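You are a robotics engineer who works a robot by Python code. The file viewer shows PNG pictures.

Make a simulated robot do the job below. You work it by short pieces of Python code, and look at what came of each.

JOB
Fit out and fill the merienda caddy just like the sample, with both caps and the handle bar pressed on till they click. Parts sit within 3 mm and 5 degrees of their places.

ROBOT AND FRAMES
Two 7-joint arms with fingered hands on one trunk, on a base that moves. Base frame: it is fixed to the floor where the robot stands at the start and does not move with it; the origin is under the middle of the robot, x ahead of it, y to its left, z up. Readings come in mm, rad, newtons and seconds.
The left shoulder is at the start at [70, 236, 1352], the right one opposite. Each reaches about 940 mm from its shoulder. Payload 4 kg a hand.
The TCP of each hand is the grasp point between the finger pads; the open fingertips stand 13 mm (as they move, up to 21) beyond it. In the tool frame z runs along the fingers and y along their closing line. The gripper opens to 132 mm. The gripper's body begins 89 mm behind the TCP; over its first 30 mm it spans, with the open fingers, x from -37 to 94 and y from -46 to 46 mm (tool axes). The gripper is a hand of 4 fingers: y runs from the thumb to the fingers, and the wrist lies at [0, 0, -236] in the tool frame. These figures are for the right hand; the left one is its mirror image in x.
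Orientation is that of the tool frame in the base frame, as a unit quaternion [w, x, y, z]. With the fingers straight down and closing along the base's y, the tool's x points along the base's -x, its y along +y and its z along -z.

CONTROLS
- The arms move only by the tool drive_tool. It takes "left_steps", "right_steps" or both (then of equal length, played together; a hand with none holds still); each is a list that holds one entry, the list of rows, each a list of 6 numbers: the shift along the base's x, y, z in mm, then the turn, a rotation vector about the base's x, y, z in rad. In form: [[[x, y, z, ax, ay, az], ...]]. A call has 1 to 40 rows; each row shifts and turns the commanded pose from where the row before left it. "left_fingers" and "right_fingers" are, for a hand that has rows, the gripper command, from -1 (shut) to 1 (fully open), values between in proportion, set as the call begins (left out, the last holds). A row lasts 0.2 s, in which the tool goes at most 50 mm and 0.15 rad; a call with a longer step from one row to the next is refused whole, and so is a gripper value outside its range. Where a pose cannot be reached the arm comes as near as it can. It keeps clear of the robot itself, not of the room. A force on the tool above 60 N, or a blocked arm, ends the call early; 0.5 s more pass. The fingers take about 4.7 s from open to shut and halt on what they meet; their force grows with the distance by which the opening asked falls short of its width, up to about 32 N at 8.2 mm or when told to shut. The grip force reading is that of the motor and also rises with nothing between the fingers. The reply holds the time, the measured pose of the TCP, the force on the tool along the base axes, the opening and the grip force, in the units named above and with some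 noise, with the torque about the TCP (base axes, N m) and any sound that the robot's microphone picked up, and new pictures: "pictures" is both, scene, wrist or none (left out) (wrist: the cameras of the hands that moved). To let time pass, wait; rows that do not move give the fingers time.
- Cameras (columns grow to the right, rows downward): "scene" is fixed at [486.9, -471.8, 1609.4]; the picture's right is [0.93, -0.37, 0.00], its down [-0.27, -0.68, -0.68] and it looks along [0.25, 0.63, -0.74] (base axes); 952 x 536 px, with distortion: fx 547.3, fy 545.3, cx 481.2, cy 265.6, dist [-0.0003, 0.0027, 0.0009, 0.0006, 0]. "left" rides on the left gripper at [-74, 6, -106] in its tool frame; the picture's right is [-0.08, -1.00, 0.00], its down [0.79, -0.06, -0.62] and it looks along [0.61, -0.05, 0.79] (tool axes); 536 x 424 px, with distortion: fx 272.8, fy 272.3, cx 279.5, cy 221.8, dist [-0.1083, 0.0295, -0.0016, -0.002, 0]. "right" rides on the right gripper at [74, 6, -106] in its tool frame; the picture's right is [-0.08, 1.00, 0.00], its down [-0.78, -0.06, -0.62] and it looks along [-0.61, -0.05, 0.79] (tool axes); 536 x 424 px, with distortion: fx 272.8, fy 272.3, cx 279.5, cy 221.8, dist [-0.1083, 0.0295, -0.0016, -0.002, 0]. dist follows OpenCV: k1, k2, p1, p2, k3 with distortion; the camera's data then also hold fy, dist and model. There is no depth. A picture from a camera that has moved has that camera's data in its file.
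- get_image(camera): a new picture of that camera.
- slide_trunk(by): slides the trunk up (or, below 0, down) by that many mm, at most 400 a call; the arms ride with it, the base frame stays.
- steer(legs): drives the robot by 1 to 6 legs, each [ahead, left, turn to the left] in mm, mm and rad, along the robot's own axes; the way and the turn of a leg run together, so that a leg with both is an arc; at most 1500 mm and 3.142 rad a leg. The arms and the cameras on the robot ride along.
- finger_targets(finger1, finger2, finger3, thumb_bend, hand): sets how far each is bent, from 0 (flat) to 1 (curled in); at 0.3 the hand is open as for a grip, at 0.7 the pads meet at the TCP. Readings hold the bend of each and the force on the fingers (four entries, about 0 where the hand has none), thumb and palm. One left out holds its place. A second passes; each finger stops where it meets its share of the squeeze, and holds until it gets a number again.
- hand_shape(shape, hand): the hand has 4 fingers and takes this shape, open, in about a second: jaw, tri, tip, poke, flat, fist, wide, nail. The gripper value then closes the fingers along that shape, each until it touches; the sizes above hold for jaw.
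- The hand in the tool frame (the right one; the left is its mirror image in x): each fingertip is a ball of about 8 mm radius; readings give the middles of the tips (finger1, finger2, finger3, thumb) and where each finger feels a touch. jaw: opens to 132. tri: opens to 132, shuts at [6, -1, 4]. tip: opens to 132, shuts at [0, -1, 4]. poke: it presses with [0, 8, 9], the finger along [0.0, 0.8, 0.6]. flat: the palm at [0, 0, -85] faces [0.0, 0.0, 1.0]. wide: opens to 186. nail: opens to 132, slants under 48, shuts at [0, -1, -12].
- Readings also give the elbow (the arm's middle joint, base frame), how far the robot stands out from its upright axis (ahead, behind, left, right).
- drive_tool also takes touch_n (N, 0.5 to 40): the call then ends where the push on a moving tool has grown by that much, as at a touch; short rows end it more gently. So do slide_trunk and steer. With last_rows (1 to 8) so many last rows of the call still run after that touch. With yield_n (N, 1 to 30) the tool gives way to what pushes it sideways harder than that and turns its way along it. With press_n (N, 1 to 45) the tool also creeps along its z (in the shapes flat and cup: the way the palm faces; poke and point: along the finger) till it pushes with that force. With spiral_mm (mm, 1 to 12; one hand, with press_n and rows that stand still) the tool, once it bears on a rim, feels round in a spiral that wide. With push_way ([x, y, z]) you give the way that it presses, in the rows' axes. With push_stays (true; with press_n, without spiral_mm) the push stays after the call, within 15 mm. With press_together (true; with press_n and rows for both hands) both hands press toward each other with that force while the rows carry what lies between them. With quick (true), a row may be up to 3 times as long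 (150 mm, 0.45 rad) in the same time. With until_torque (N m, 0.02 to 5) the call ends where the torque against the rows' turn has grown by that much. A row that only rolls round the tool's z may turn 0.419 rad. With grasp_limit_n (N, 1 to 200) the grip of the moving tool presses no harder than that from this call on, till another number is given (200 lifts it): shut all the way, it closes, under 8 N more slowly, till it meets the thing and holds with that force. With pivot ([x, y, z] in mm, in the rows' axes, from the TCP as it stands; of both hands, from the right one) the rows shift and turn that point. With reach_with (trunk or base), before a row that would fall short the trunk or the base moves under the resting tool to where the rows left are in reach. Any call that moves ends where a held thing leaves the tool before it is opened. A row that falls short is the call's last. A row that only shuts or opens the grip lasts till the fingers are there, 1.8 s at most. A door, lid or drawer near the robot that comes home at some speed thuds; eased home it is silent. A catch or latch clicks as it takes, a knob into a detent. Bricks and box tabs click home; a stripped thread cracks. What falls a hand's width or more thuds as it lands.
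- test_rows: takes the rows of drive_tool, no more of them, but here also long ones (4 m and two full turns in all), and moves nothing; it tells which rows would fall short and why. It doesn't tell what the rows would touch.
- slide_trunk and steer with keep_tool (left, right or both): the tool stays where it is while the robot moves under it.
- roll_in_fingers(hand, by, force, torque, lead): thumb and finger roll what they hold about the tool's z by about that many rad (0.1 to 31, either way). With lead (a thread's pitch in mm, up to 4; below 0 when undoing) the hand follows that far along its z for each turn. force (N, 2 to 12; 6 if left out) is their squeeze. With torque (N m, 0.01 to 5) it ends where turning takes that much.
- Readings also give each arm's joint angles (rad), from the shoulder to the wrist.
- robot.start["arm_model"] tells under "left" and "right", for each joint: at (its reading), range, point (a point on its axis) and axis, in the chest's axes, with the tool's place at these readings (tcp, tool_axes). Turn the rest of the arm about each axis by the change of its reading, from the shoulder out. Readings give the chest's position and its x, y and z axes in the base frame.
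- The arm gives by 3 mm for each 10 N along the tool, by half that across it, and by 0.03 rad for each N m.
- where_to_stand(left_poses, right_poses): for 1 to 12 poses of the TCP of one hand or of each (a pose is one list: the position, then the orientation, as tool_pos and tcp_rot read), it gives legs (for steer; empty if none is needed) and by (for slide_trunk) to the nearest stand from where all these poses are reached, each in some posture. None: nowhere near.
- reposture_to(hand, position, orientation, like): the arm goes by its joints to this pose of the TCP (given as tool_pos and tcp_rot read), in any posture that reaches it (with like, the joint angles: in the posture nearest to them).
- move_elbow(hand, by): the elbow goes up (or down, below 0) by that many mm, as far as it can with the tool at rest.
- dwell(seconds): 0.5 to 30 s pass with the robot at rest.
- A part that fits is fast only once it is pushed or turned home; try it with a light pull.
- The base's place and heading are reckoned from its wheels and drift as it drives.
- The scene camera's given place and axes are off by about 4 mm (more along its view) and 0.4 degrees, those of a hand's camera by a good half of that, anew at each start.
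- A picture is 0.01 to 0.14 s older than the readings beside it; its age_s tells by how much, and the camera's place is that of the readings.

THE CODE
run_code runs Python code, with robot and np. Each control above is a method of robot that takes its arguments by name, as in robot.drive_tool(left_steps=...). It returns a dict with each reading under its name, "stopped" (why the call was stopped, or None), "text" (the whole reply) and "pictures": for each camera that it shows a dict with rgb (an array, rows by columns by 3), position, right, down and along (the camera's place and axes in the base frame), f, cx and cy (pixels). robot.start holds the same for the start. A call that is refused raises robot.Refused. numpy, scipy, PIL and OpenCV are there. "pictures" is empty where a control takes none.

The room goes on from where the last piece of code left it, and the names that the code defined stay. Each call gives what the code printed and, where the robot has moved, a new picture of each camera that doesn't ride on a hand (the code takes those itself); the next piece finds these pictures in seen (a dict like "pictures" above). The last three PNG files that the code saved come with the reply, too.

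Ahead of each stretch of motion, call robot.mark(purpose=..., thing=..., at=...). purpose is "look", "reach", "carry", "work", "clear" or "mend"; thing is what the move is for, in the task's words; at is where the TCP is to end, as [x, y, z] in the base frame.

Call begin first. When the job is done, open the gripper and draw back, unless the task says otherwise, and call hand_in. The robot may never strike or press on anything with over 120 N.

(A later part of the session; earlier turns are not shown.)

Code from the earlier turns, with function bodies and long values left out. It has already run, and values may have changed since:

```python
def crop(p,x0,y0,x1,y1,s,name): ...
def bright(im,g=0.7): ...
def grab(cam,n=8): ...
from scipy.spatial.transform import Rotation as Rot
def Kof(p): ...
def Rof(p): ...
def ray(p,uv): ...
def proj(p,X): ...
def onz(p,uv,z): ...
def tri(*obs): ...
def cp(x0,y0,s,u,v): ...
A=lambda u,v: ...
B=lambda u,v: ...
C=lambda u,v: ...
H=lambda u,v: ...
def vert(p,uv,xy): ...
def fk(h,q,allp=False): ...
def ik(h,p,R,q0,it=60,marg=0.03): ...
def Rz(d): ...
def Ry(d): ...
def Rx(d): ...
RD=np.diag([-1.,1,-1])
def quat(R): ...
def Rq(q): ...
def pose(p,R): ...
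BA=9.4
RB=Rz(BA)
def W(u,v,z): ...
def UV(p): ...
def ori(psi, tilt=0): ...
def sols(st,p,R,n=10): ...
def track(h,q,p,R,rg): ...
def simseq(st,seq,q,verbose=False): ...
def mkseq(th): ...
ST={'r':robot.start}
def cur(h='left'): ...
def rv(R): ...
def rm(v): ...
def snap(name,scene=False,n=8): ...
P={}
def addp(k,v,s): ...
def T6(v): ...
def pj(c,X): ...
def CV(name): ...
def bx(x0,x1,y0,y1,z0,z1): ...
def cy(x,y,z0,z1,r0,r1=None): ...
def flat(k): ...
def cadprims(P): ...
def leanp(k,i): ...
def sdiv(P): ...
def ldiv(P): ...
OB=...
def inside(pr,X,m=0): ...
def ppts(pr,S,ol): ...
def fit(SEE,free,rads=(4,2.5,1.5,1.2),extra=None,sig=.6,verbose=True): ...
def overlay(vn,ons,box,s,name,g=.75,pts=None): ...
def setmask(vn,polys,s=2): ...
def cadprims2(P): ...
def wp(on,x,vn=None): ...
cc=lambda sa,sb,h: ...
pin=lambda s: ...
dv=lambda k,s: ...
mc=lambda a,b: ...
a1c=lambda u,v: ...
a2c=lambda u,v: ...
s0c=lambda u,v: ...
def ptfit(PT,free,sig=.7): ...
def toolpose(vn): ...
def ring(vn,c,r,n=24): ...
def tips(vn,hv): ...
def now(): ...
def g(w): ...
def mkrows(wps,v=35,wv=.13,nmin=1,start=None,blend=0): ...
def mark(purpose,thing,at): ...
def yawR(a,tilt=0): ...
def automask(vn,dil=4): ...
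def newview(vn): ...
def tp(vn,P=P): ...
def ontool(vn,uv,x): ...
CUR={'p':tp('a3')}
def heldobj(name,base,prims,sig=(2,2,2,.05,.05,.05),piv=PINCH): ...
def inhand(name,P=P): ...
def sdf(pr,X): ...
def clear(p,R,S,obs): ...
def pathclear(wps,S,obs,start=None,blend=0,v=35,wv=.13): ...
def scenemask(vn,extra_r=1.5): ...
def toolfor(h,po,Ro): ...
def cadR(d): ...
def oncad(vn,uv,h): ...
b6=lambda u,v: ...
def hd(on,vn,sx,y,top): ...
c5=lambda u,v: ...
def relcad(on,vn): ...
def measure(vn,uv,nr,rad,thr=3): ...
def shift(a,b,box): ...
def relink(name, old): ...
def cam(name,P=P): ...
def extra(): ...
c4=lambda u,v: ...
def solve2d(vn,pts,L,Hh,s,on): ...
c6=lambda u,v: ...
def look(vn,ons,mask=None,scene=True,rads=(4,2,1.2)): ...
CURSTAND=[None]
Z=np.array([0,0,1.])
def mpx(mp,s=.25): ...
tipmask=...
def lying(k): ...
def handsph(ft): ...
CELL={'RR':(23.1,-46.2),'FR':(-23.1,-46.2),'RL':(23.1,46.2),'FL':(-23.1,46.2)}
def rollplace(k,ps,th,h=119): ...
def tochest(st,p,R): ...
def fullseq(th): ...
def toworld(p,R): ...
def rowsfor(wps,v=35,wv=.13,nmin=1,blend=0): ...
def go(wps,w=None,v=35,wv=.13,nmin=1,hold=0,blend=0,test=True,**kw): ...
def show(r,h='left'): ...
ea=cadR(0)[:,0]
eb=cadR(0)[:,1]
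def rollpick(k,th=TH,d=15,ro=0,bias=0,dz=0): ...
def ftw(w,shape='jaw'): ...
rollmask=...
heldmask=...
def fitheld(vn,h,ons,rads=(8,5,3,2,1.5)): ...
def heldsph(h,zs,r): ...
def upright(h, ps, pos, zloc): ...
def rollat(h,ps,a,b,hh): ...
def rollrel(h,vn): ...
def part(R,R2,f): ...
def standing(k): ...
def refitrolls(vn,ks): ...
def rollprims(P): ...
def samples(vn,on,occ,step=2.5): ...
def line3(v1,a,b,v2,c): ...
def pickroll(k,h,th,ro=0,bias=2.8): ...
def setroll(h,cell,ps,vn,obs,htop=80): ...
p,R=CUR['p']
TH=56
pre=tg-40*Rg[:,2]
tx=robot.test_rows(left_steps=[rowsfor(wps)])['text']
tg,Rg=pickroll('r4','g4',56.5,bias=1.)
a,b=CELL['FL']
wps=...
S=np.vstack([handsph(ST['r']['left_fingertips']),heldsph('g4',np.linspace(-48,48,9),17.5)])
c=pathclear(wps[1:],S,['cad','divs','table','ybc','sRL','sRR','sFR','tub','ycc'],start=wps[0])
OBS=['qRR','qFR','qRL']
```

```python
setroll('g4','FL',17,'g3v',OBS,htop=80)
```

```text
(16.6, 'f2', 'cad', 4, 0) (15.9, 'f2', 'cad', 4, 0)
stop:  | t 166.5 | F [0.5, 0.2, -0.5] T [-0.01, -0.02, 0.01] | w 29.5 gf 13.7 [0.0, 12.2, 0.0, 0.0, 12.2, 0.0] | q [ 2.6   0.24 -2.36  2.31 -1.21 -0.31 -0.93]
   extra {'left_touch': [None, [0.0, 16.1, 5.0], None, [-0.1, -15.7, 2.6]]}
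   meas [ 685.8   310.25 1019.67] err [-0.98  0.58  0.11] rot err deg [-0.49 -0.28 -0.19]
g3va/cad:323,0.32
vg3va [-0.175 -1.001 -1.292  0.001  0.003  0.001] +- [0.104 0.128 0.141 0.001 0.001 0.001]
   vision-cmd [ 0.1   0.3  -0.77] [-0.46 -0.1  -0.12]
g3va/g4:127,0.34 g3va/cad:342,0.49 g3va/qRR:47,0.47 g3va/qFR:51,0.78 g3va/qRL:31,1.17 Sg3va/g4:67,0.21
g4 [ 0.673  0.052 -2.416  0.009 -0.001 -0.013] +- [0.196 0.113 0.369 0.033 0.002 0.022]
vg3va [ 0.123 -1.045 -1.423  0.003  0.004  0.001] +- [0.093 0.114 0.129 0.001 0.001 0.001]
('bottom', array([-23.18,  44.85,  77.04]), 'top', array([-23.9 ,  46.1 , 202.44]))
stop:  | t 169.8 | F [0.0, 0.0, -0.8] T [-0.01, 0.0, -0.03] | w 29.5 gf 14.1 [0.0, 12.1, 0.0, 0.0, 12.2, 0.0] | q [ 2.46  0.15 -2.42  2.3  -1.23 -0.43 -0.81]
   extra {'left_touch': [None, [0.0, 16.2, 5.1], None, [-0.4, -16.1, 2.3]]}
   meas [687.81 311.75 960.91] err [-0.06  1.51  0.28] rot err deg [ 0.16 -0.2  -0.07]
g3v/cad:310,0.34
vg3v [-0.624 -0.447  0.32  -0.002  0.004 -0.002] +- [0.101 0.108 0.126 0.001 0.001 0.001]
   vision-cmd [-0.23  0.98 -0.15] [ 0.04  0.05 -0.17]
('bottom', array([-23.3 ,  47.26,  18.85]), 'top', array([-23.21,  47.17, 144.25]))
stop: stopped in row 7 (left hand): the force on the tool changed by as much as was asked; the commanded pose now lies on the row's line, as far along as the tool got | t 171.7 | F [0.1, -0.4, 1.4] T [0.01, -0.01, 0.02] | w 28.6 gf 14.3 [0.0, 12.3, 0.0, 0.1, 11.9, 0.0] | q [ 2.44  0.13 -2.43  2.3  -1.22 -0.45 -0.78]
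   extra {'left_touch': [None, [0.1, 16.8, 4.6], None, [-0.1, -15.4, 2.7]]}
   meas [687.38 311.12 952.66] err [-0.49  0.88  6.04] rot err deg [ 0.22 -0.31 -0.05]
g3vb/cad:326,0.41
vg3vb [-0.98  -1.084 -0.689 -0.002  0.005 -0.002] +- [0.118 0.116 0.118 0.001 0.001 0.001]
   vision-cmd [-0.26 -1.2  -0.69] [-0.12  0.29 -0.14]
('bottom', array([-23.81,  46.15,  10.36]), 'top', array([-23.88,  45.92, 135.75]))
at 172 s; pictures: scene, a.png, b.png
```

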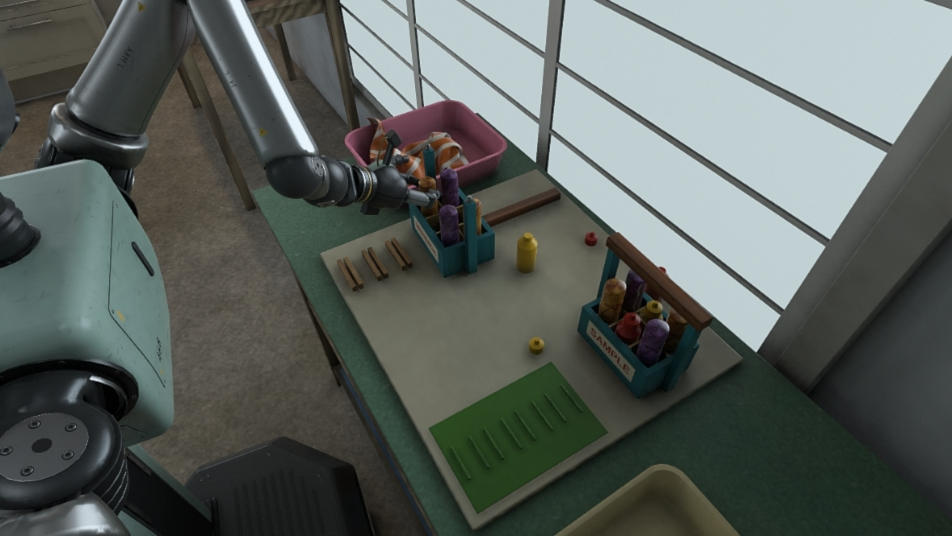

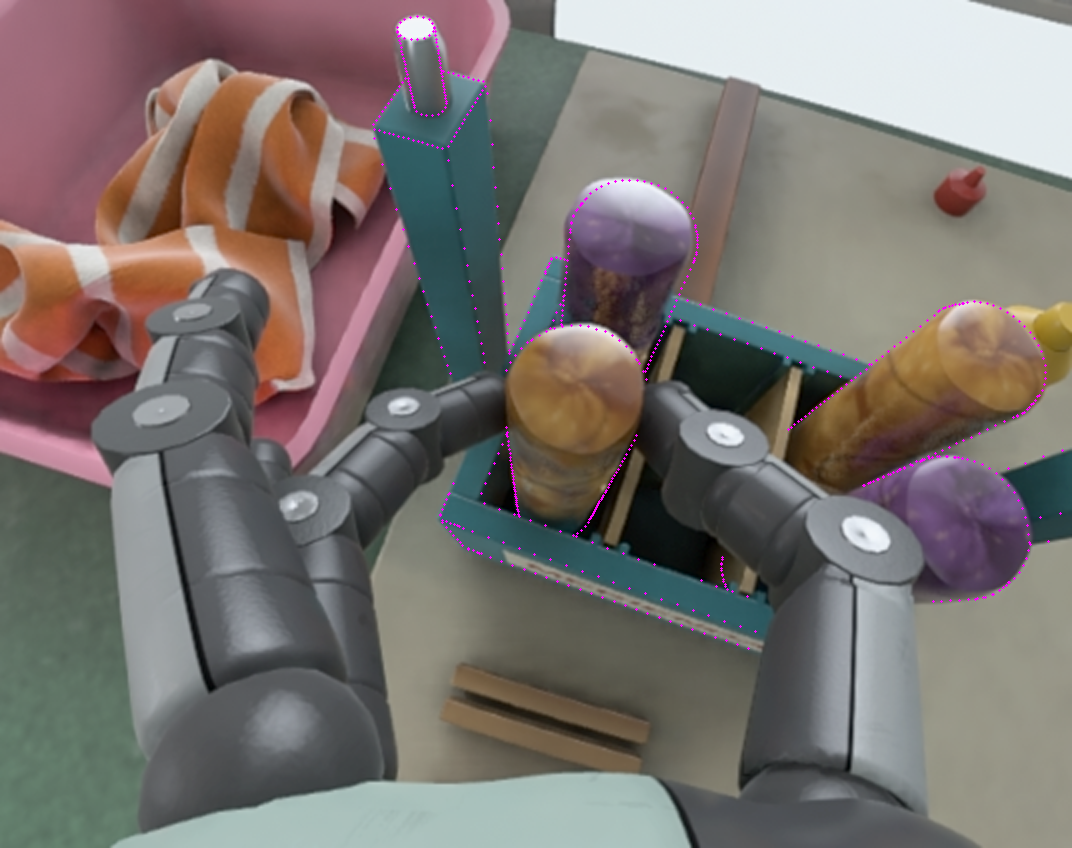

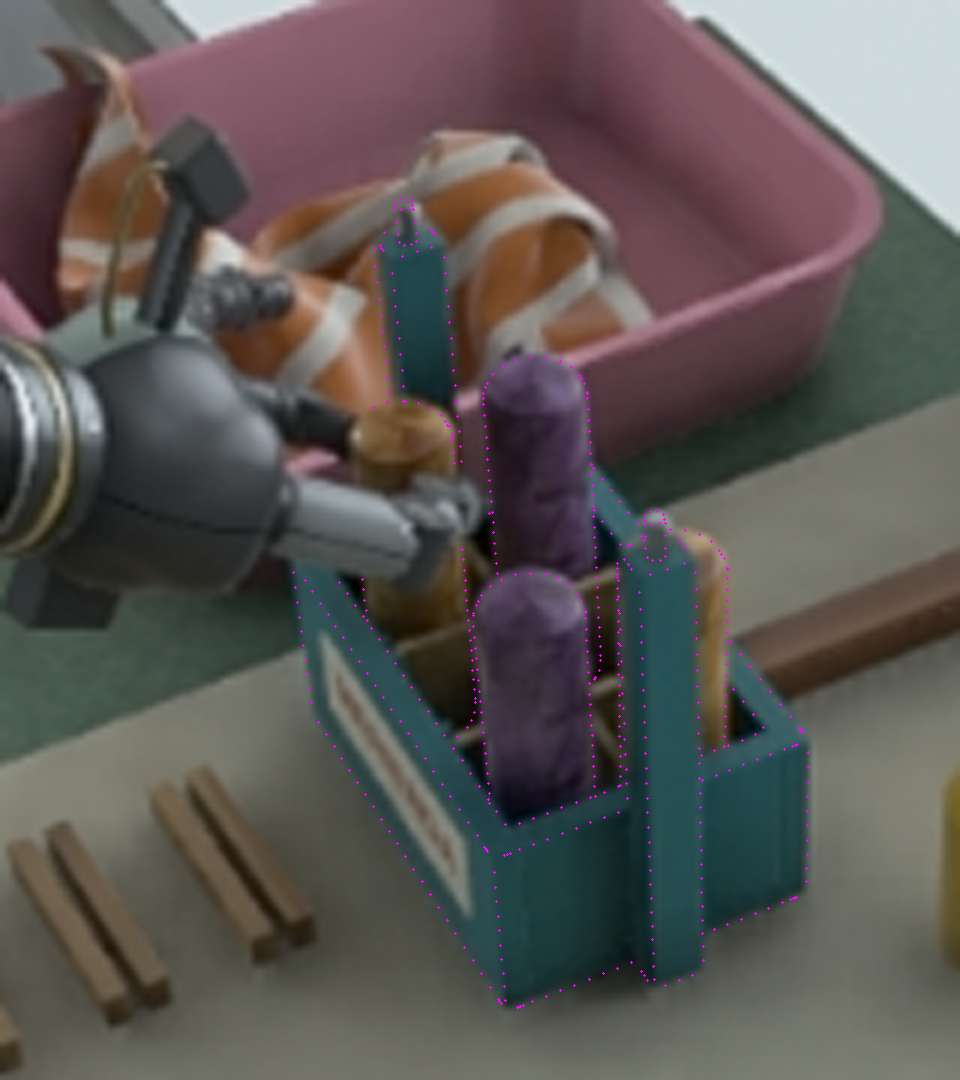

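```python
addp('bot',[17.5,62,72,8,7,84],[1,3,3,2,1,3]);addp('cap',[12,15,4,2.5,25],[1,2,1,1,3])
def botprims(P): r,h,h2,r2,rn,hn=P['bot'];return [cy(0,0,0,h,r),cy(0,0,h,h2,r,r2),cy(0,0,h2,hn,rn)]
def capprims(P): r,h,r1,r2,hn=P['cap'];return [cy(0,0,0,h,r),cy(0,0,h,hn,r1,r2)]
def onb(k): return lambda P,v:(np.r_[P[k][:2],P['zb']],np.eye(3))
x=tri((CV('S0'),B(1040,526)),(CV('f3b'),H(758,88)),(CV('d6'),H(877,466)),(CV('e3b'),H(638,131)));print(x);addp('yb',x[0][:2],3)
x=tri((CV('S0'),A(609,355)),(CV('e2'),H(769,22)));print(x);addp('rb',x[0][:2],3)
x=tri((CV('S0'),B(1358,519)),(CV('f3b'),H(545,35)),(CV('d6'),H(971,303)),(CV('g3vb'),H(980,171)));print(x);addp('rc',x[0][:2],3)
for k in ['yb','rb']:OB[k]=(onb(k),botprims)
for k in ['yc','rc']:OB[k]=(onb(k),capprims)
e1=onz(CV('S0'),B(1190,303),847);e0=onz(CV('b4'),H(635,25),847);print(e0,e1)
addp('bar',[*((e0+e1)/2)[:2],np.arctan2(*(e1-e0)[1::-1])],[5,5,.03]);addp('bard',[np.linalg.norm(e1-e0)/2,11,16],[4,1,3])
def barprims(P): l,w,h=P['bard'];return [bx(-l,l,-w,w,0,h)]
OB['bar']=(flat('bar'),barprims)
s_=(onz(CV('S0'),A(106,722),P['zb'][0])+onz(CV('S0'),A(468,1132),P['zb'][0]))/2+W(54,0,0);addp('smp',[s_[0],s_[1],.158],[5,5,.03]);OB['smp']=(flat('smp'),cadprims2)
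OB['smpin']=(flat('smp'),lambda P:[cy(a,b,10,135,16.5) for a,b in CELL.values()]+[cy(a,0,10,112,17.5) for a in (-23,23)]+[bx(-11,11,-98,98,174,191)])
addp('qFL',[-23.1,46.2,0,0],[3,3,.01,.01]);OB['qFL']=(standing('qFL'),rollprims)
T_=['yb','rb','yc','rc','bar','smp','-smpin','-cad']
SEE2={'S0':T_,'e2':T_+['-g2','-qRR'],'e3b':T_+['-g2','-qRR'],'f2':T_+['-g3','-qRR','-qFR'],'f3b':T_+['-g3','-qRR','-qFR'],'d4':T_+['-g1b'],'d6':T_+['-g1b'],'g3vb':T_+['-g4','-qRR','-qRL'],'f1':['yc'],'g1v':['yc'],'b4':['bar'],'b9':['bar'],'c9':['yb','-cad'],'c7':['bar','-cad'],'a6':['yc','rb','-smp','-cad0'],'a1':['bar','rc','-cad0']}
fit(SEE2,['yb','rb','yc','rc','bar','smp','bot','cap','bard'],rads=(6,4,2.5,1.5,1.2))
overlay('e2',T_,(130,0,536,210),3,'a.png');overlay('f3b',T_,(130,0,420,200),4,'b.png');overlay('g1v',['yc'],(300,10,410,120),7,'c.png')
for k in ['yb','rb','yc','rc','bar','smp','cad']:print(k,UV(wp(k,[0,0,0])))
```

```text
(array([828.88, 157.33, 914.68]), array([0.56, 0.61, 0.42, 0.37]))
(array([1004.06,   -4.14,  914.99]), array([0.19, 0.19]))
(array([978.27, 169.8 , 853.89]), array([1.77, 0.4 , 2.07, 0.4 ]))
[796.13 294.42 847.  ] [980.36 318.38 847.  ]
S0/yb:109,0.32 S0/rb:17,0.48 S0/yc:48,0.30 S0/rc:43,0.83 S0/bar:92,0.62 S0/smp:375,0.18 e2/yb:114,0.22 e2/rb:125,0.30 e2/yc:49,0.59 e2/rc:47,0.23 e2/bar:92,0.70 e2/smp:401,0.25 e3b/yb:134,0.27 e3b/rb:32,0.37 e3b/yc:56,0.81 e3b/rc:58,0.39 e3b/bar:90,0.45 e3b/smp:313,0.24 f2/yb:142,0.22 f2/rb:75,0.20 f2/yc:43,0.45 f2/rc:47,0.19 f2/bar:71,0.29 f2/smp:375,0.27 f3b/yb:183,0.16 f3b/rc:57,0.19 f3b/bar:93,0.36 f3b/smp:196,0.40 d4/yb:123,0.27 d4/rb:7,1.02 d4/rc:49,0.52 d4/bar:92,0.40 d4/smp:178,0.33 d6/yb:69,0.17 d6/rc:64,0.24 d6/bar:107,0.35 d6/smp:33,0.85 g3vb/yb:59,0.47 g3vb/rc:60,0.42 g3vb/bar:71,0.58 f1/yc:132,0.36 g1v/yc:127,0.33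 b4/bar:17,0.30 b9/bar:20,1.01 c9/yb:147,0.17 c7/bar:59,0.36 a6/yc:52,1.11 a6/rb:57,0.30 a1/bar:81,0.20 a1/rc:39,0.12
yb [828.587 157.073] +- [0.074 0.059]
rb [1003.368   -4.605] +- [0.193 0.164]
yc [766.321 -20.327] +- [0.071 0.073]
rc [977.557 170.882] +- [0.153 0.08 ]
bar [888.445 308.094   0.141] +- [0.205 0.062 0.001]
smp [913.104 -82.618   0.159] +- [0.061 0.07  0.001]
bot [18.52  64.26  73.815  8.581  8.48  83.033] +- [0.035 0.09  0.137 0.115 0.057 0.155]
cap [12.391 13.238  5.32   3.092 24.383] +- [0.032 0.106 0.106 0.056 0.124]
bard [97.326 10.556 16.542] +- [0.188 0.051 0.202]
yb [843.12  19.63 831.44]
rb [ 989.14 -168.42  831.44]
yc [ 752.71 -145.21  831.44]
rc [992.34   8.93 831.44]
bar [926.83 158.85 831.44]
smp [ 887.35 -230.64  831.44]
cad [753.42 147.29 831.44]
at 172 s; pictures: a.png, b.png, c.png
```

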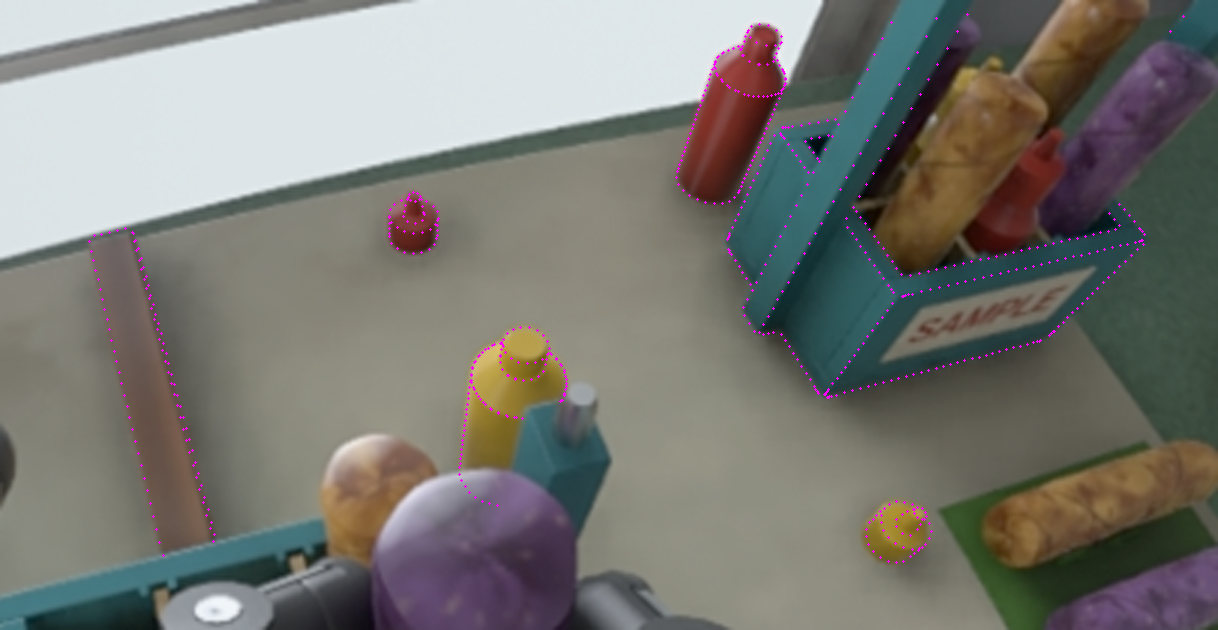

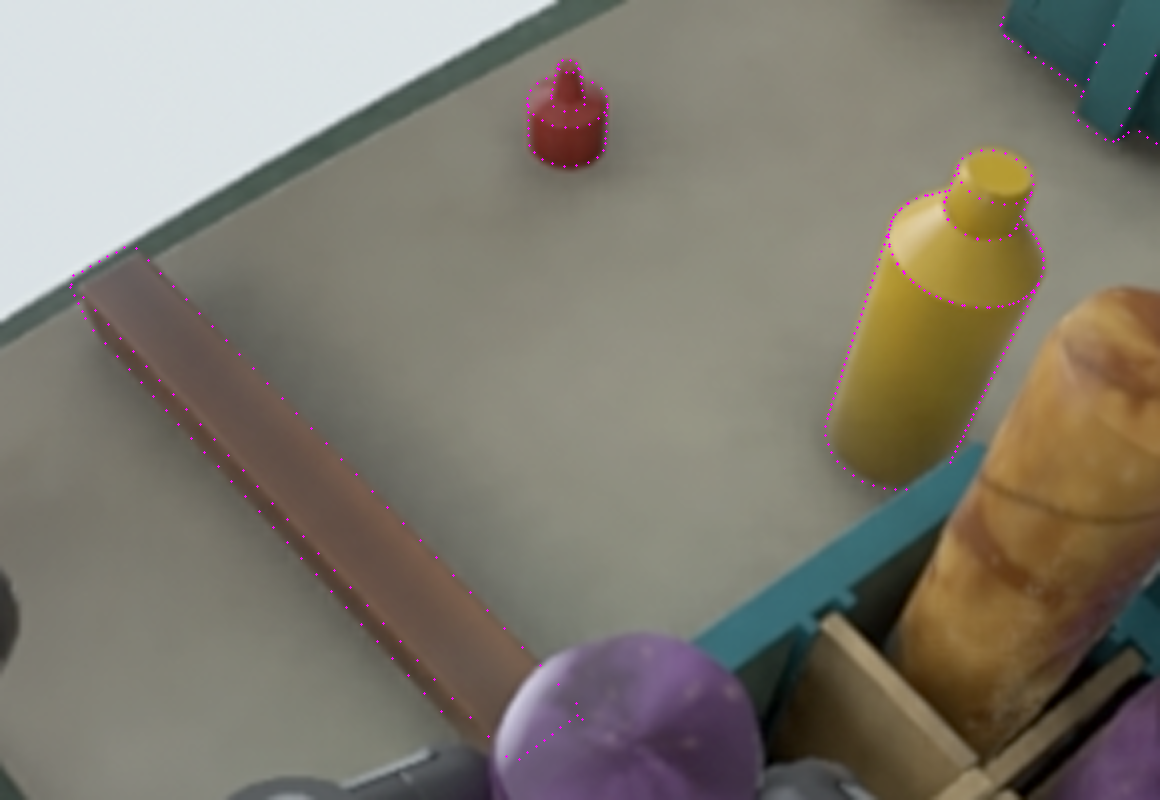

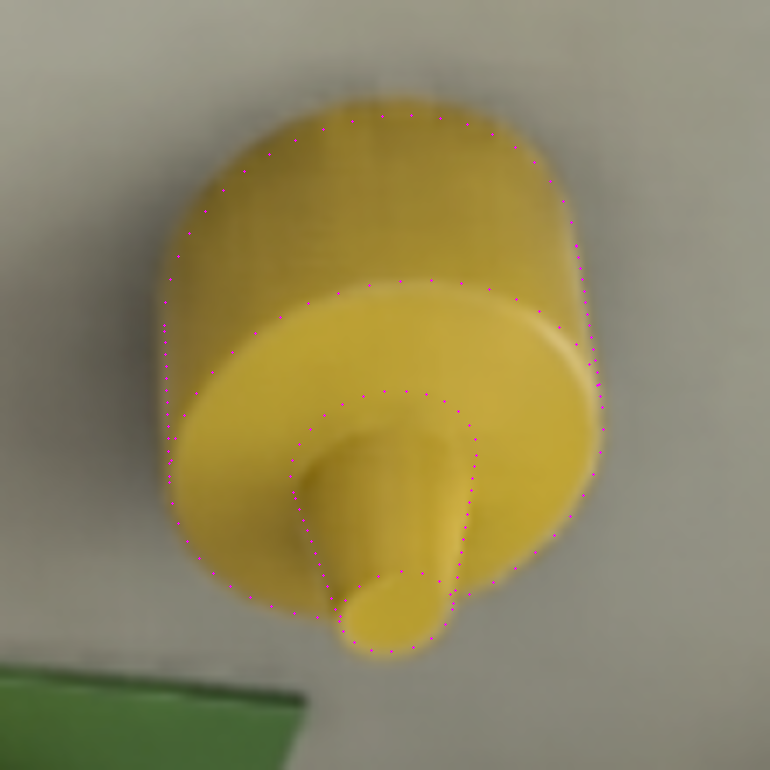

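```python
def uz(vn,uv):
    o,d=ray(CV(vn),uv);return UV(o)[[0,2]],UV(d)[[0,2]]
def isect(a,b): t=np.linalg.solve(np.c_[a[1],-b[1]],b[0]-a[0]);return a[0]+t[0]*a[1]
print('low bar',isect(uz('S0',(700,249)),uz('g2v',H(850,80))),isect(uz('S0',(620,184)),uz('e2',H(300,30))),isect(uz('S0',(700,249)),uz('f2',H(300,110))))
print('far edge',[UV(onz(CV('S0'),uv,825)) for uv in [(548,176),(700,303),(757,352)]],UV(onz(CV('e2'),H(560,107),825)))
OB['win']=(lambda P,v:(np.zeros(3),RB),lambda P:[bx(1062,1100,-900,900,800,2000)])
def capor(ps,lean=0,tilt=0,base=None): return (RB if base is None else base)@Rz(ps)@Ry(-tilt)@RD@Rx(-lean)
PINCH=np.array([0,0,4.2])
def at(pt,R): return np.array(pt)-R@PINCH,R
def ft2(w,o): return np.array([[-23,*o],[0,w/2+7.5,5],[23,*o],[0,-(w/2+9),3.3]],float)
Sc=handsph(ft2(23,(81,2)));So=handsph(ft2(32,(102,-11)))
OB['cF']=(flat('cad'),lambda P:[cy(-23.1,0,10,76,18.5),cy(-23.1,0,86,101.5,12.5),cy(-23.1,0,100,112,5,3)])
OB['cR']=(flat('cad'),lambda P:[cy(23.1,0,10,76,18.5),cy(23.1,0,86,101.5,12.5),cy(23.1,0,100,112,5,3)])
SR=['sRR','sFR','sRL','sFL']
def cl(pt,R,obs,hs=(0,)): return min(clear(*at(np.array(pt)+h*Z,R),S,obs) for S in (Sc,So) for h in hs)
print('red bottle');
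for ps in range(-30,100,10):print(ps,[cl(wp('rb',[0,0,85]),capor(ps,3,tl),['smp','smpin','win'],(0,20,40)) for tl in (0,8)])
print('front cell first')
for ps in (70,80,90,100,110):print(ps,[cl(wp('cad',[-23.1,0,95.5]),capor(ps,3,tl,cadR(0)),['cad','divs']+SR,(0,15,30,45)) for tl in (0,8)])
print('rear cell second')
for le in (3,8,13):
  for ps in (65,75,90,105,115):print(le,ps,[cl(wp('cad',[23.1,0,95.5]),capor(ps,le,tl,cadR(0)),['cad','divs','cF']+SR,(0,15,30,45)) for tl in (0,8)])
print('rear first, front second')
for le in (0,3,-3):
  for ps in (65,75,90,105,115):print(le,ps,[cl(wp('cad',[-23.1,0,95.5]),capor(ps,le,tl,cadR(0)),['cad','divs','cR']+SR,(0,15,30,45)) for tl in (0,)])
```

```text
low bar [1120.84  874.11] [1104.52  891.06] [1130.83  863.76]
far edge [array([1048.27,  226.03,  825.  ]), array([1065.78, -218.49,  825.  ]), array([1068.41, -343.96,  825.  ])] [1048.82  -33.58  825.  ]
red bottle
-30 [(-14.8, 'cam', 'win', 0), (-2.9, 'f1', 'win', 0)]
-20 [(-20.1, 'cam', 'win', 0), (-5.3, 'cam', 'win', 0)]
-10 [(-22.9, 'cam', 'win', 0), (-7.4, 'cam', 'win', 0)]
0 [(-23.1, 'cam', 'win', 0), (-7.4, 'cam', 'win', 0)]
10 [(-23.0, 'cam', 'win', 0), (-7.3, 'cam', 'win', 0)]
20 [(-20.3, 'cam', 'win', 0), (-5.1, 'cam', 'win', 0)]
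30 [(-15.0, 'cam', 'win', 0), (-0.8, 'cam', 'win', 0)]
40 [(-7.4, 'cam', 'win', 0), (5.4, 'cam', 'win', 0)]
50 [(2.4, 'cam', 'win', 0), (0.8, 'f3', 'smp', 4)]
60 [(-9.2, 'f3', 'smp', 4), (-12.0, 'f3', 'smp', 4)]
70 [(-6.8, 'f3', 'smpin', 2), (-12.4, 'f3', 'smpin', 2)]
80 [(-18.8, 'f3', 'smpin', 2), (-22.3, 'f3', 'smpin', 2)]
90 [(-18.0, 'f3', 'smpin', 2), (-16.6, 'f3', 'smpin', 2)]
front cell first
70 [(2.2, 'thumb', 'divs', 3), (-2.8, 'thumb', 'sRR', 0)]
80 [(2.2, 'thumb', 'divs', 3), (2.2, 'thumb', 'divs', 3)]
90 [(2.2, 'thumb', 'divs', 3), (2.2, 'thumb', 'divs', 3)]
100 [(2.2, 'thumb', 'divs', 3), (2.2, 'thumb', 'divs', 3)]
110 [(2.2, 'thumb', 'divs', 3), (2.2, 'thumb', 'divs', 3)]
rear cell second
3 65 [(-14.7, 'f1', 'sFL', 0), (-13.6, 'f1', 'sFL', 0)]
3 75 [(-9.8, 'f1', 'sFL', 0), (-6.2, 'f1', 'sFL', 0)]
3 90 [(-3.8, 'f2', 'cF', 1), (-3.8, 'f2', 'cF', 1)]
3 105 [(-9.8, 'f3', 'sFR', 0), (-13.4, 'f3', 'sFR', 0)]
3 115 [(-14.7, 'f3', 'sFR', 0), (-15.7, 'f3', 'sFR', 0)]
8 65 [(-15.1, 'f1', 'sFL', 0), (-13.9, 'f1', 'sFL', 0)]
8 75 [(-9.0, 'f1', 'sFL', 0), (-5.6, 'f1', 'sFL', 0)]
8 90 [(-1.5, 'f2', 'cF', 1), (-1.5, 'f2', 'cF', 1)]
8 105 [(-9.0, 'f3', 'sFR', 0), (-12.4, 'f3', 'sFR', 0)]
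8 115 [(-15.1, 'f3', 'sFR', 0), (-15.4, 'f3', 'sFR', 0)]
13 65 [(-14.0, 'f1', 'sFL', 0), (-13.2, 'f1', 'sFL', 0)]
13 75 [(-9.9, 'f1', 'sFL', 0), (-5.9, 'f1', 'sFL', 0)]
13 90 [(0.5, 'f2', 'cF', 1), (-1.3, 'f3', 'sFR', 0)]
13 105 [(-9.9, 'f3', 'sFR', 0), (-12.5, 'f3', 'sFR', 0)]
13 115 [(-14.0, 'f3', 'sFR', 0), (-14.6, 'f3', 'sFR', 0)]
rear first, front second
0 65 [(0.7, 'thumb', 'sRR', 0)]
0 75 [(-1.8, 'thumb', 'cR', 1)]
0 90 [(-3.8, 'thumb', 'cR', 1)]
0 105 [(-1.8, 'thumb', 'cR', 1)]
0 115 [(0.7, 'thumb', 'sRL', 0)]
3 65 [(-1.2, 'thumb', 'sRR', 0)]
3 75 [(-2.8, 'thumb', 'cR', 1)]
3 90 [(-5.1, 'thumb', 'cR', 1)]
3 105 [(-2.8, 'thumb', 'cR', 1)]
3 115 [(-1.2, 'thumb', 'sRL', 0)]
-3 65 [(2.3, 'thumb', 'cR', 1)]
-3 75 [(-0.9, 'thumb', 'cR', 1)]
-3 90 [(-3.0, 'thumb', 'cR', 1)]
-3 105 [(-0.9, 'thumb', 'cR', 1)]
-3 115 [(2.3, 'thumb', 'cR', 1)]
at 172 s; pictures: none, as the robot has not moved
```

```python
for k in OBS+['qFL']:pass
QS=['qRR','qFR','qRL','qFL']
So=handsph(ft2(30,(102,-11)))
print('rear first')
for ps in (85,90,95,250,260,270):print(ps,[cl(wp('cad',[23.6,0,96.5]),capor(ps,2,tl,cadR(0)),['cad','divs']+QS,(0,15,30,45)) for tl in (0,4)])
OB['cR']=(flat('cad'),lambda P:[cy(23.8,0,10,76,18.5),cy(23.8,0,86,100.5,12.5),cy(23.8,0,100,112,5,3)])
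print('front second')
for le in (0,2):
  for ps in (50,55,60,65,110,115,120,125,130):print(le,ps,[cl(wp('cad',[-23.7,0,96.5]),capor(ps,le,tl,cadR(0)),['cad','divs','cR']+QS,(0,10,20,30,45)) for tl in ((0,-5,-10) if ps<90 else (0,5,10))])
```

```text
rear first
85 [(0.7, 'f1', 'qFL', 0), (3.2, 'f1', 'qFL', 0)]
90 [(5.1, 'f2', 'divs', 3), (3.3, 'f3', 'qFR', 1)]
95 [(0.5, 'f3', 'qFR', 0), (-2.0, 'f3', 'qFR', 1)]
250 [(3.7, 'thumb', 'divs', 3), (2.4, 'thumb', 'qFL', 0)]
260 [(3.7, 'thumb', 'divs', 3), (3.7, 'thumb', 'divs', 3)]
270 [(3.7, 'thumb', 'divs', 3), (3.7, 'thumb', 'divs', 3)]
front second
0 50 [(-0.9, 'thumb', 'qRR', 1), (0.3, 'thumb', 'qRR', 0), (1.6, 'thumb', 'qRR', 0)]
0 55 [(0.6, 'thumb', 'qRR', 1), (2.2, 'thumb', 'qRR', 0), (4.1, 'thumb', 'qRR', 0)]
0 60 [(2.6, 'thumb', 'qRR', 0), (2.3, 'cam', 'cad', 6), (-1.6, 'cam', 'cad', 6)]
0 65 [(3.8, 'thumb', 'cR', 1), (0.2, 'cam', 'cad', 6), (-7.3, 'cam', 'cad', 6)]
0 110 [(2.2, 'thumb', 'cR', 1), (1.7, 'thumb', 'cR', 1), (1.1, 'thumb', 'cR', 1)]
0 115 [(2.9, 'thumb', 'qRL', 0), (3.2, 'thumb', 'cR', 1), (2.6, 'thumb', 'cR', 1)]
0 120 [(0.6, 'thumb', 'qRL', 0), (2.5, 'thumb', 'qRL', 0), (4.3, 'thumb', 'cR', 1)]
0 125 [(-1.2, 'thumb', 'qRL', 0), (0.2, 'thumb', 'qRL', 0), (1.9, 'thumb', 'qRL', 0)]
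0 130 [(-2.2, 'thumb', 'qRL', 1), (-1.5, 'thumb', 'qRL', 0), (-0.4, 'thumb', 'qRL', 0)]
2 50 [(-2.9, 'thumb', 'qRR', 1), (-1.7, 'thumb', 'qRR', 1), (-0.1, 'thumb', 'qRR', 0)]
2 55 [(-1.3, 'thumb', 'qRR', 1), (0.7, 'thumb', 'qRR', 1), (2.6, 'thumb', 'qRR', 0)]
2 60 [(1.1, 'thumb', 'qRR', 1), (3.4, 'thumb', 'qRR', 0), (1.8, 'cam', 'cad', 6)]
2 65 [(3.3, 'thumb', 'cR', 1), (1.3, 'cam', 'cad', 6), (-5.1, 'cam', 'cad', 6)]
2 110 [(1.6, 'thumb', 'cR', 1), (1.0, 'thumb', 'cR', 1), (0.5, 'thumb', 'cR', 1)]
2 115 [(1.6, 'thumb', 'qRL', 0), (2.7, 'thumb', 'cR', 1), (2.1, 'thumb', 'cR', 1)]
2 120 [(-1.1, 'thumb', 'qRL', 1), (1.1, 'thumb', 'qRL', 0), (3.3, 'thumb', 'qRL', 0)]
2 125 [(-3.1, 'thumb', 'qRL', 1), (-1.4, 'thumb', 'qRL', 1), (0.3, 'thumb', 'qRL', 0)]
2 130 [(-4.4, 'thumb', 'qRL', 1), (-3.5, 'thumb', 'qRL', 1), (-2.2, 'thumb', 'qRL', 1)]
at 172 s; pictures: none, as the robot has not moved
```

```python
r=ST['r'];print(UV(r['robot x, y, heading'][:2]+[0]),np.degrees(r['robot x, y, heading'][2])-BA,r['chest position'])
seq3=[('yc',*at(wp('yc',[0,0,60]),capor(90,2))),('yc',*at(wp('yc',[0,0,10]),capor(90,2))),('yb',*at(wp('yb',[0,0,120]),capor(90,2))),('yb',*at(wp('yb',[0,0,85]),capor(90,2))),
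('up',*at(wp('cad',[90,-60,245]),capor(87,2))),('up',*at(wp('cad',[23,0,200]),capor(87,2))),('R',*at(wp('cad',[23,0,96]),capor(87,2))),('up',*at(wp('cad',[23,0,210]),capor(87,2))),
('rc',*at(wp('rc',[0,0,50]),capor(70,1))),('rc',*at(wp('rc',[0,0,10]),capor(70,1))),('rb',*at(wp('rb',[0,0,130]),capor(45,1))),('rb',*at(wp('rb',[0,0,80]),capor(45,1))),
('up',*at(wp('cad',[-23,0,240]),capor(61,1))),('F',*at(wp('cad',[-23,0,96]),capor(61,1))),('up',*at(wp('cad',[-23,0,210]),capor(61,1))),
('bar',*at(wp('bar',[0,0,120]),capor(179,2))),('bar',*at(wp('bar',[0,0,10]),capor(179,2))),('up',*at(wp('bar',[0,0,220]),capor(179,2))),('pl',*at(wp('cad',[0,0,220]),capor(87,2))),('pl',*at(wp('cad',[0,0,184]),capor(87,2))),('pl',*at(wp('cad',[0,84,200]),capor(87,2))),('pl',*at(wp('cad',[0,-84,200]),capor(87,2)))]
res=[]
for u in (0,20):
  for v in (-85,-50):
    for de in (-35,-43,-51,-60):
      for tz in (0,60,120,180):
        st=(u,v,de,tz);q,e1,e2=ik('left',*tochest(st,*seq3[0][1:]),[2.1,.7,-2.1,1.8,-1.2,.4,0])
        o=simseq(st,seq3,q);res.append((round(o.min(),2),st,o.round(2).tolist(),q))
res.sort(key=lambda a:-a[0])
for x in res[:12]:print(x[:3])
simseq(res[0][1],seq3,res[0][3],True);
```

```text
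[135.35  76.72   0.  ] -8.082197071199108 [123.2, 94.4, 1113.3]
(np.float64(-0.38), (0, -85, -60, 120), [0.03, 0.1, 0.22, 0.46, 0.16, 0.06, 0.11, 0.06, 0.17, 0.32, 0.23, 0.13, -0.38, -0.0, -0.13, 0.03, 0.42, 0.3, -0.09, 0.04, -0.24, -0.01])
(np.float64(-0.52), (20, -85, -60, 120), [0.03, 0.1, 0.21, 0.44, 0.14, 0.03, 0.08, 0.03, 0.14, 0.38, 0.32, 0.21, -0.5, -0.2, -0.32, -0.05, 0.43, 0.3, -0.2, 0.02, -0.52, -0.25])
(np.float64(-0.63), (20, -85, -60, 180), [0.15, 0.24, 0.04, 0.19, 0.12, 0.11, 0.16, 0.09, 0.1, 0.17, -0.63, -0.12, -0.53, 0.03, -0.04, 0.05, 0.48, 0.27, 0.01, 0.07, -0.17, 0.01])
(np.float64(-0.76), (20, -50, -60, 120), [0.02, 0.09, -0.76, 0.14, 0.13, 0.07, 0.12, 0.07, 0.18, 0.38, 0.22, 0.12, -0.22, 0.02, -0.02, 0.04, 0.43, 0.3, 0.01, 0.06, -0.32, 0.0])
(np.float64(-0.83), (0, -50, -60, 120), [0.02, 0.1, -0.83, 0.12, 0.11, 0.1, 0.15, 0.1, 0.21, 0.21, 0.15, 0.05, -0.15, 0.04, 0.03, 0.07, 0.42, 0.3, 0.03, 0.09, -0.07, 0.03])
(np.float64(-1.0), (20, -50, -60, 180), [0.2, 0.28, -0.01, 0.15, 0.04, 0.16, 0.21, 0.14, 0.01, 0.1, -0.53, 0.04, -1.0, 0.09, 0.06, 0.1, 0.48, 0.26, 0.06, 0.12, 0.0, 0.05])
(np.float64(-1.11), (0, -85, -60, 180), [0.15, 0.25, 0.03, 0.18, 0.09, 0.15, 0.2, 0.13, -0.0, 0.1, -0.09, 0.17, -1.11, 0.07, 0.03, 0.09, 0.47, 0.25, 0.04, 0.11, 0.02, 0.05])
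(np.float64(-1.35), (0, -85, -51, 180), [0.26, 0.33, -0.49, 0.05, -1.11, 0.18, 0.37, 0.29, -0.45, -1.35, -0.89, -1.31, 0.04, 0.16, 0.16, 0.22, 0.4, 0.24, 0.17, 0.24, 0.15, 0.19])
(np.float64(-1.77), (20, -85, -51, 180), [0.26, 0.32, -0.49, 0.06, -0.78, 0.2, 0.33, 0.26, -0.66, 0.05, -0.42, 0.15, -1.77, 0.23, 0.19, 0.24, 0.42, 0.22, 0.15, 0.23, 0.12, 0.16])
(np.float64(-1.91), (20, -85, -51, 120), [0.12, 0.19, -1.91, -0.71, -1.17, 0.18, 0.23, 0.17, 0.27, 0.13, 0.13, 0.04, 0.05, 0.12, 0.11, 0.15, 0.4, 0.31, 0.09, 0.16, 0.06, 0.11])
(np.float64(-1.92), (0, -85, -60, 60), [-1.92, -1.21, -1.26, 0.25, 0.1, 0.01, 0.05, 0.0, 0.1, 0.55, 0.25, 0.27, -0.62, -0.3, -0.39, -0.18, 0.39, 0.26, -0.28, -0.02, -0.53, -0.33])
(np.float64(-1.95), (20, -85, -60, 60), [-1.95, -1.21, -1.13, 0.27, 0.07, -0.12, 0.02, -0.15, 0.07, 0.47, 0.28, 0.31, -0.94, -0.48, -0.63, -0.35, 0.39, 0.21, -0.41, -0.2, -0.8, -0.55])
yc 0.03 0.0 [ 0.7   1.64 -0.83  1.92 -1.43  0.04 -0.08] [ 81. 582.  15.]
yc 0.1 0.0 [ 0.61  1.6  -0.88  1.88 -1.31 -0.02 -0.1 ] [ 89. 582.   2.]
yb 0.22 0.0 [ 0.5   2.12 -1.01  1.77 -1.07  0.41 -0.48] [  4. 544. 147.]
yb 0.46 0.0 [ 0.5   2.07 -1.07  1.76 -1.01  0.36 -0.46] [ 11. 552. 132.]
up 0.16 0.0 [ 0.46  2.4  -0.97  1.73 -1.14  0.69 -0.71] [-26. 487. 223.]
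up 0.06 0.0 [ 0.74  2.5  -1.23  1.95 -1.14  0.53 -0.76] [-104.  464.  201.]
R 0.11 0.0 [ 0.84  2.35 -1.47  1.96 -0.99  0.32 -0.72] [-99. 502. 151.]
up 0.06 0.0 [ 0.76  2.51 -1.2   1.94 -1.19  0.54 -0.78] [-108.  463.  198.]
rc 0.17 0.0 [-0.63  1.82 -0.11  0.92 -1.06  0.61 -1.15] [140. 571.  50.]
rc 0.32 0.0 [-0.83  1.82 -0.04  0.92 -0.9   0.65 -1.05] [149. 571.  35.]
rb 0.23 0.0 [-0.92  2.23 -0.06  0.91 -0.83  0.94 -1.13] [253. 509. 106.]
rb 0.13 0.0 [-1.02  2.2  -0.02  0.91 -0.71  0.89 -1.04] [256. 514.  82.]
up 0.0 37.7 [ 0.89  2.57 -1.12  2.1  -1.33  0.53 -1.22] [-141.  447.  184.]
F 0.0 0.4 [ 1.02  2.45 -1.52  2.12 -1.1   0.21 -1.16] [-145.  479.  133.]
up 0.0 13.0 [ 0.94  2.57 -1.19  2.12 -1.3   0.46 -1.19] [-150.  447.  173.]
bar 0.03 0.0 [ 0.7   2.06 -1.3   1.29 -1.13  0.53  0.57] [-17. 554. 111.]
bar 0.42 0.0 [ 0.8   1.92 -1.59  1.25 -0.87  0.48  0.68] [  2. 571.  62.]
up 0.3 0.0 [ 0.43  2.21 -1.11  1.27 -1.17  0.75  0.55] [  1. 529. 175.]
pl 0.0 8.8 [ 0.77  2.57 -1.19  2.02 -1.18  0.56 -0.75] [-118.  447.  207.]
pl 0.04 0.0 [ 0.83  2.52 -1.27  2.04 -1.17  0.46 -0.74] [-126.  460.  185.]
pl 0.0 24.2 [ 0.87  2.57 -1.38  1.87 -1.21  0.51 -1.02] [-141.  449.  182.]
pl 0.0 1.4 [ 0.78  2.41 -1.04  2.12 -1.24  0.47 -0.5 ] [-95. 485. 183.]
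at 172 s; pictures: none, as the robot has not moved
```

```python
import inspect,time
for n in ['yb','rb','yc','rc','bar','smp','cad','st2','zb']: print(n,P[n])
for n,p,R in seq3: print(n,p,Rot.from_matrix(R).as_rotvec())
print(list(OB), CURSTAND, CUR)
print(tipmask,rollmask,heldmask)
print(ST['r']['text'])
```

```text
yb [828.59 157.07]
rb [1003.37   -4.6 ]
yc [766.32 -20.33]
rc [977.56 170.88]
bar [888.44 308.09   0.14]
smp [913.1  -82.62   0.16]
cad [719.25 268.37   0.11]
st2 [-0.38 -0.22 -0.43 -0.   -0.    0.  ]
zb [831.44]
yc [766.47 -20.3  895.63] [ 2.38 -2.01 -0.04]
yc [766.47 -20.3  845.63] [ 2.38 -2.01 -0.04]
yb [828.73 157.1  955.63] [ 2.38 -2.01 -0.04]
yb [828.73 157.1  920.63] [ 2.38 -2.01 -0.04]
up [ 815.34  218.43 1080.63] [ 2.32 -2.08 -0.04]
up [ 742.26  270.86 1035.63] [ 2.32 -2.08 -0.04]
R [742.26 270.86 931.63] [ 2.32 -2.08 -0.04]
up [ 742.26  270.86 1045.63] [ 2.32 -2.08 -0.04]
rc [977.63 170.87 885.64] [ 2.   -2.41 -0.02]
rc [977.63 170.87 845.64] [ 2.   -2.41 -0.02]
rb [1003.43   -4.65  965.64] [ 1.43 -2.79 -0.02]
rb [1003.43   -4.65  915.64] [ 1.43 -2.79 -0.02]
up [ 696.45  265.86 1075.64] [ 1.81 -2.56 -0.02]
F [696.45 265.86 931.64] [ 1.81 -2.56 -0.02]
up [ 696.45  265.86 1045.64] [ 1.81 -2.56 -0.02]
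bar [888.42 308.24 955.63] [3.1  0.23 0.  ]
bar [888.42 308.24 845.63] [3.1  0.23 0.  ]
up [ 888.42  308.24 1055.63] [3.1  0.23 0.  ]
pl [ 719.4   268.38 1055.63] [ 2.32 -2.08 -0.04]
pl [ 719.4   268.38 1019.63] [ 2.32 -2.08 -0.04]
pl [ 710.34  351.89 1035.63] [ 2.32 -2.08 -0.04]
pl [ 728.45  184.87 1035.63] [ 2.32 -2.08 -0.04]
['cad', 'd1', 'd2', 'd3', 'mat', 'k1', 'k2', 'k3', 'h2', 'h2b', 'h1', 'h1b', 'h1c', 'cad0', 'h1d', 'h3', 'r1', 'r2', 'r3', 'r4', 'sRR', 'sFR', 'sRL', 'sFL', 'divs', 'table', 'l3', 'g1', 'ybc', 'g1b', 'qRR', 'g2', 'qFR', 'g3', 'ycc', 'tub', 'qRL', 'g4', 'yb', 'rb', 'yc', 'rc', 'bar', 'smp', 'smpin', 'qFL', 'win', 'cF', 'cR'] ['st2'] {'p': (array([687.12, 309.92, 951.98]), array([[-0.51, -0.39,  0.76],
       [-0.2 ,  0.92,  0.33],
       [-0.83,  0.02, -0.55]]))}
[[(560, 372), (500, 365), (395, 392), (268, 495), (265, 560), (120, 290), (0, 290), (0, 800), (420, 800), (415, 540), (556, 435)], [(596, 372), (630, 372), (870, 500), (920, 800), (720, 800), (715, 590), (590, 465)]] [[(492, 375), (440, 362), (330, 395), (240, 480), (120, 280), (20, 290), (20, 800), (400, 800), (380, 530), (490, 430)], [(650, 385), (700, 375), (800, 425), (950, 540), (940, 800), (735, 800), (775, 600), (680, 500)]] [[(505, 372), (460, 372), (360, 395), (270, 470), (270, 275), (190, 260), (70, 420), (70, 800), (410, 800), (395, 530), (505, 430)], [(642, 380), (690, 372), (780, 425), (930, 540), (930, 800), (730, 800), (760, 600), (642, 450)]]
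clock: 171.7
left_tool_pos: [687.1, 311.5, 953.1]
left_tcp_rot: [0.464, -0.172, 0.863, 0.102]
left_wrist_force: [0.1, -0.4, 1.4]
left_torque: [0.01, -0.01, 0.02]
left_gripper_width: 28.6
left_grasp_force: 14.3
left_shape: tip
left_bend: [0.27, 0.63, 0.22, 0.61]
left_finger forces: [0.0, 12.3, 0.0, 0.1, 11.9, 0.0]
left_fingertips: [[-22.1, 77.2, 4.1], [0.0, 20.8, 4.4], [22.8, 81.9, 2.1], [-0.8, -23.5, 2.6]]
left_touch: [-, [0.1, 16.8, 4.6], -, [-0.1, -15.4, 2.7]]
left_joint angles: [2.44, 0.129, -2.433, 2.3, -1.222, -0.45, -0.78]
left_elbow: [426.2, 363.3, 1365.7]
right_tool_pos: [355.5, -301.7, 559.2]
right_tcp_rot: [0.0, 0.38, 0.925, 0.002]
right_wrist_force: [0.3, -0.7, 0.1]
right_torque: [-0.01, 0.02, -0.01]
right_gripper_width: 131.9
right_grasp_force: 0.0
right_shape: jaw
right_bend: [0.3, 0.3, 0.3, 0.3]
right_finger forces: [0.0, 0.0, 0.0, 0.0, 0.0, 0.0]
right_fingertips: [[22.7, 73.6, 5.0], [0.6, 74.0, 4.3], [-22.7, 74.2, 4.9], [0.1, -75.1, 4.4]]
right_joint angles: [1.222, 1.473, -2.229, 2.135, -0.653, -0.497, 1.223]
right_elbow: [250.6, -481.5, 1074.7]
left joints allow a turn about the tool's z of: [2.269, -3.84]
trunk travel left (down, up): [-593.0, 347.0]
robot x, y, heading: [121.0, 97.8, 0.023]
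stands out: [599.0, 288.0, 339.0, 653.0]
chest position: [123.2, 94.4, 1113.3]
chest axes: [[0.9998, 0.0203, -0.0022], [-0.0203, 0.9998, 0.0015], [0.0022, -0.0015, 1.0]]
stopped in row 7 (left hand): the force on the tool changed by as much as was asked; the commanded pose now lies on the row's line, as far along as the tool got
at 172 s; pictures: none, as the robot has not moved
```

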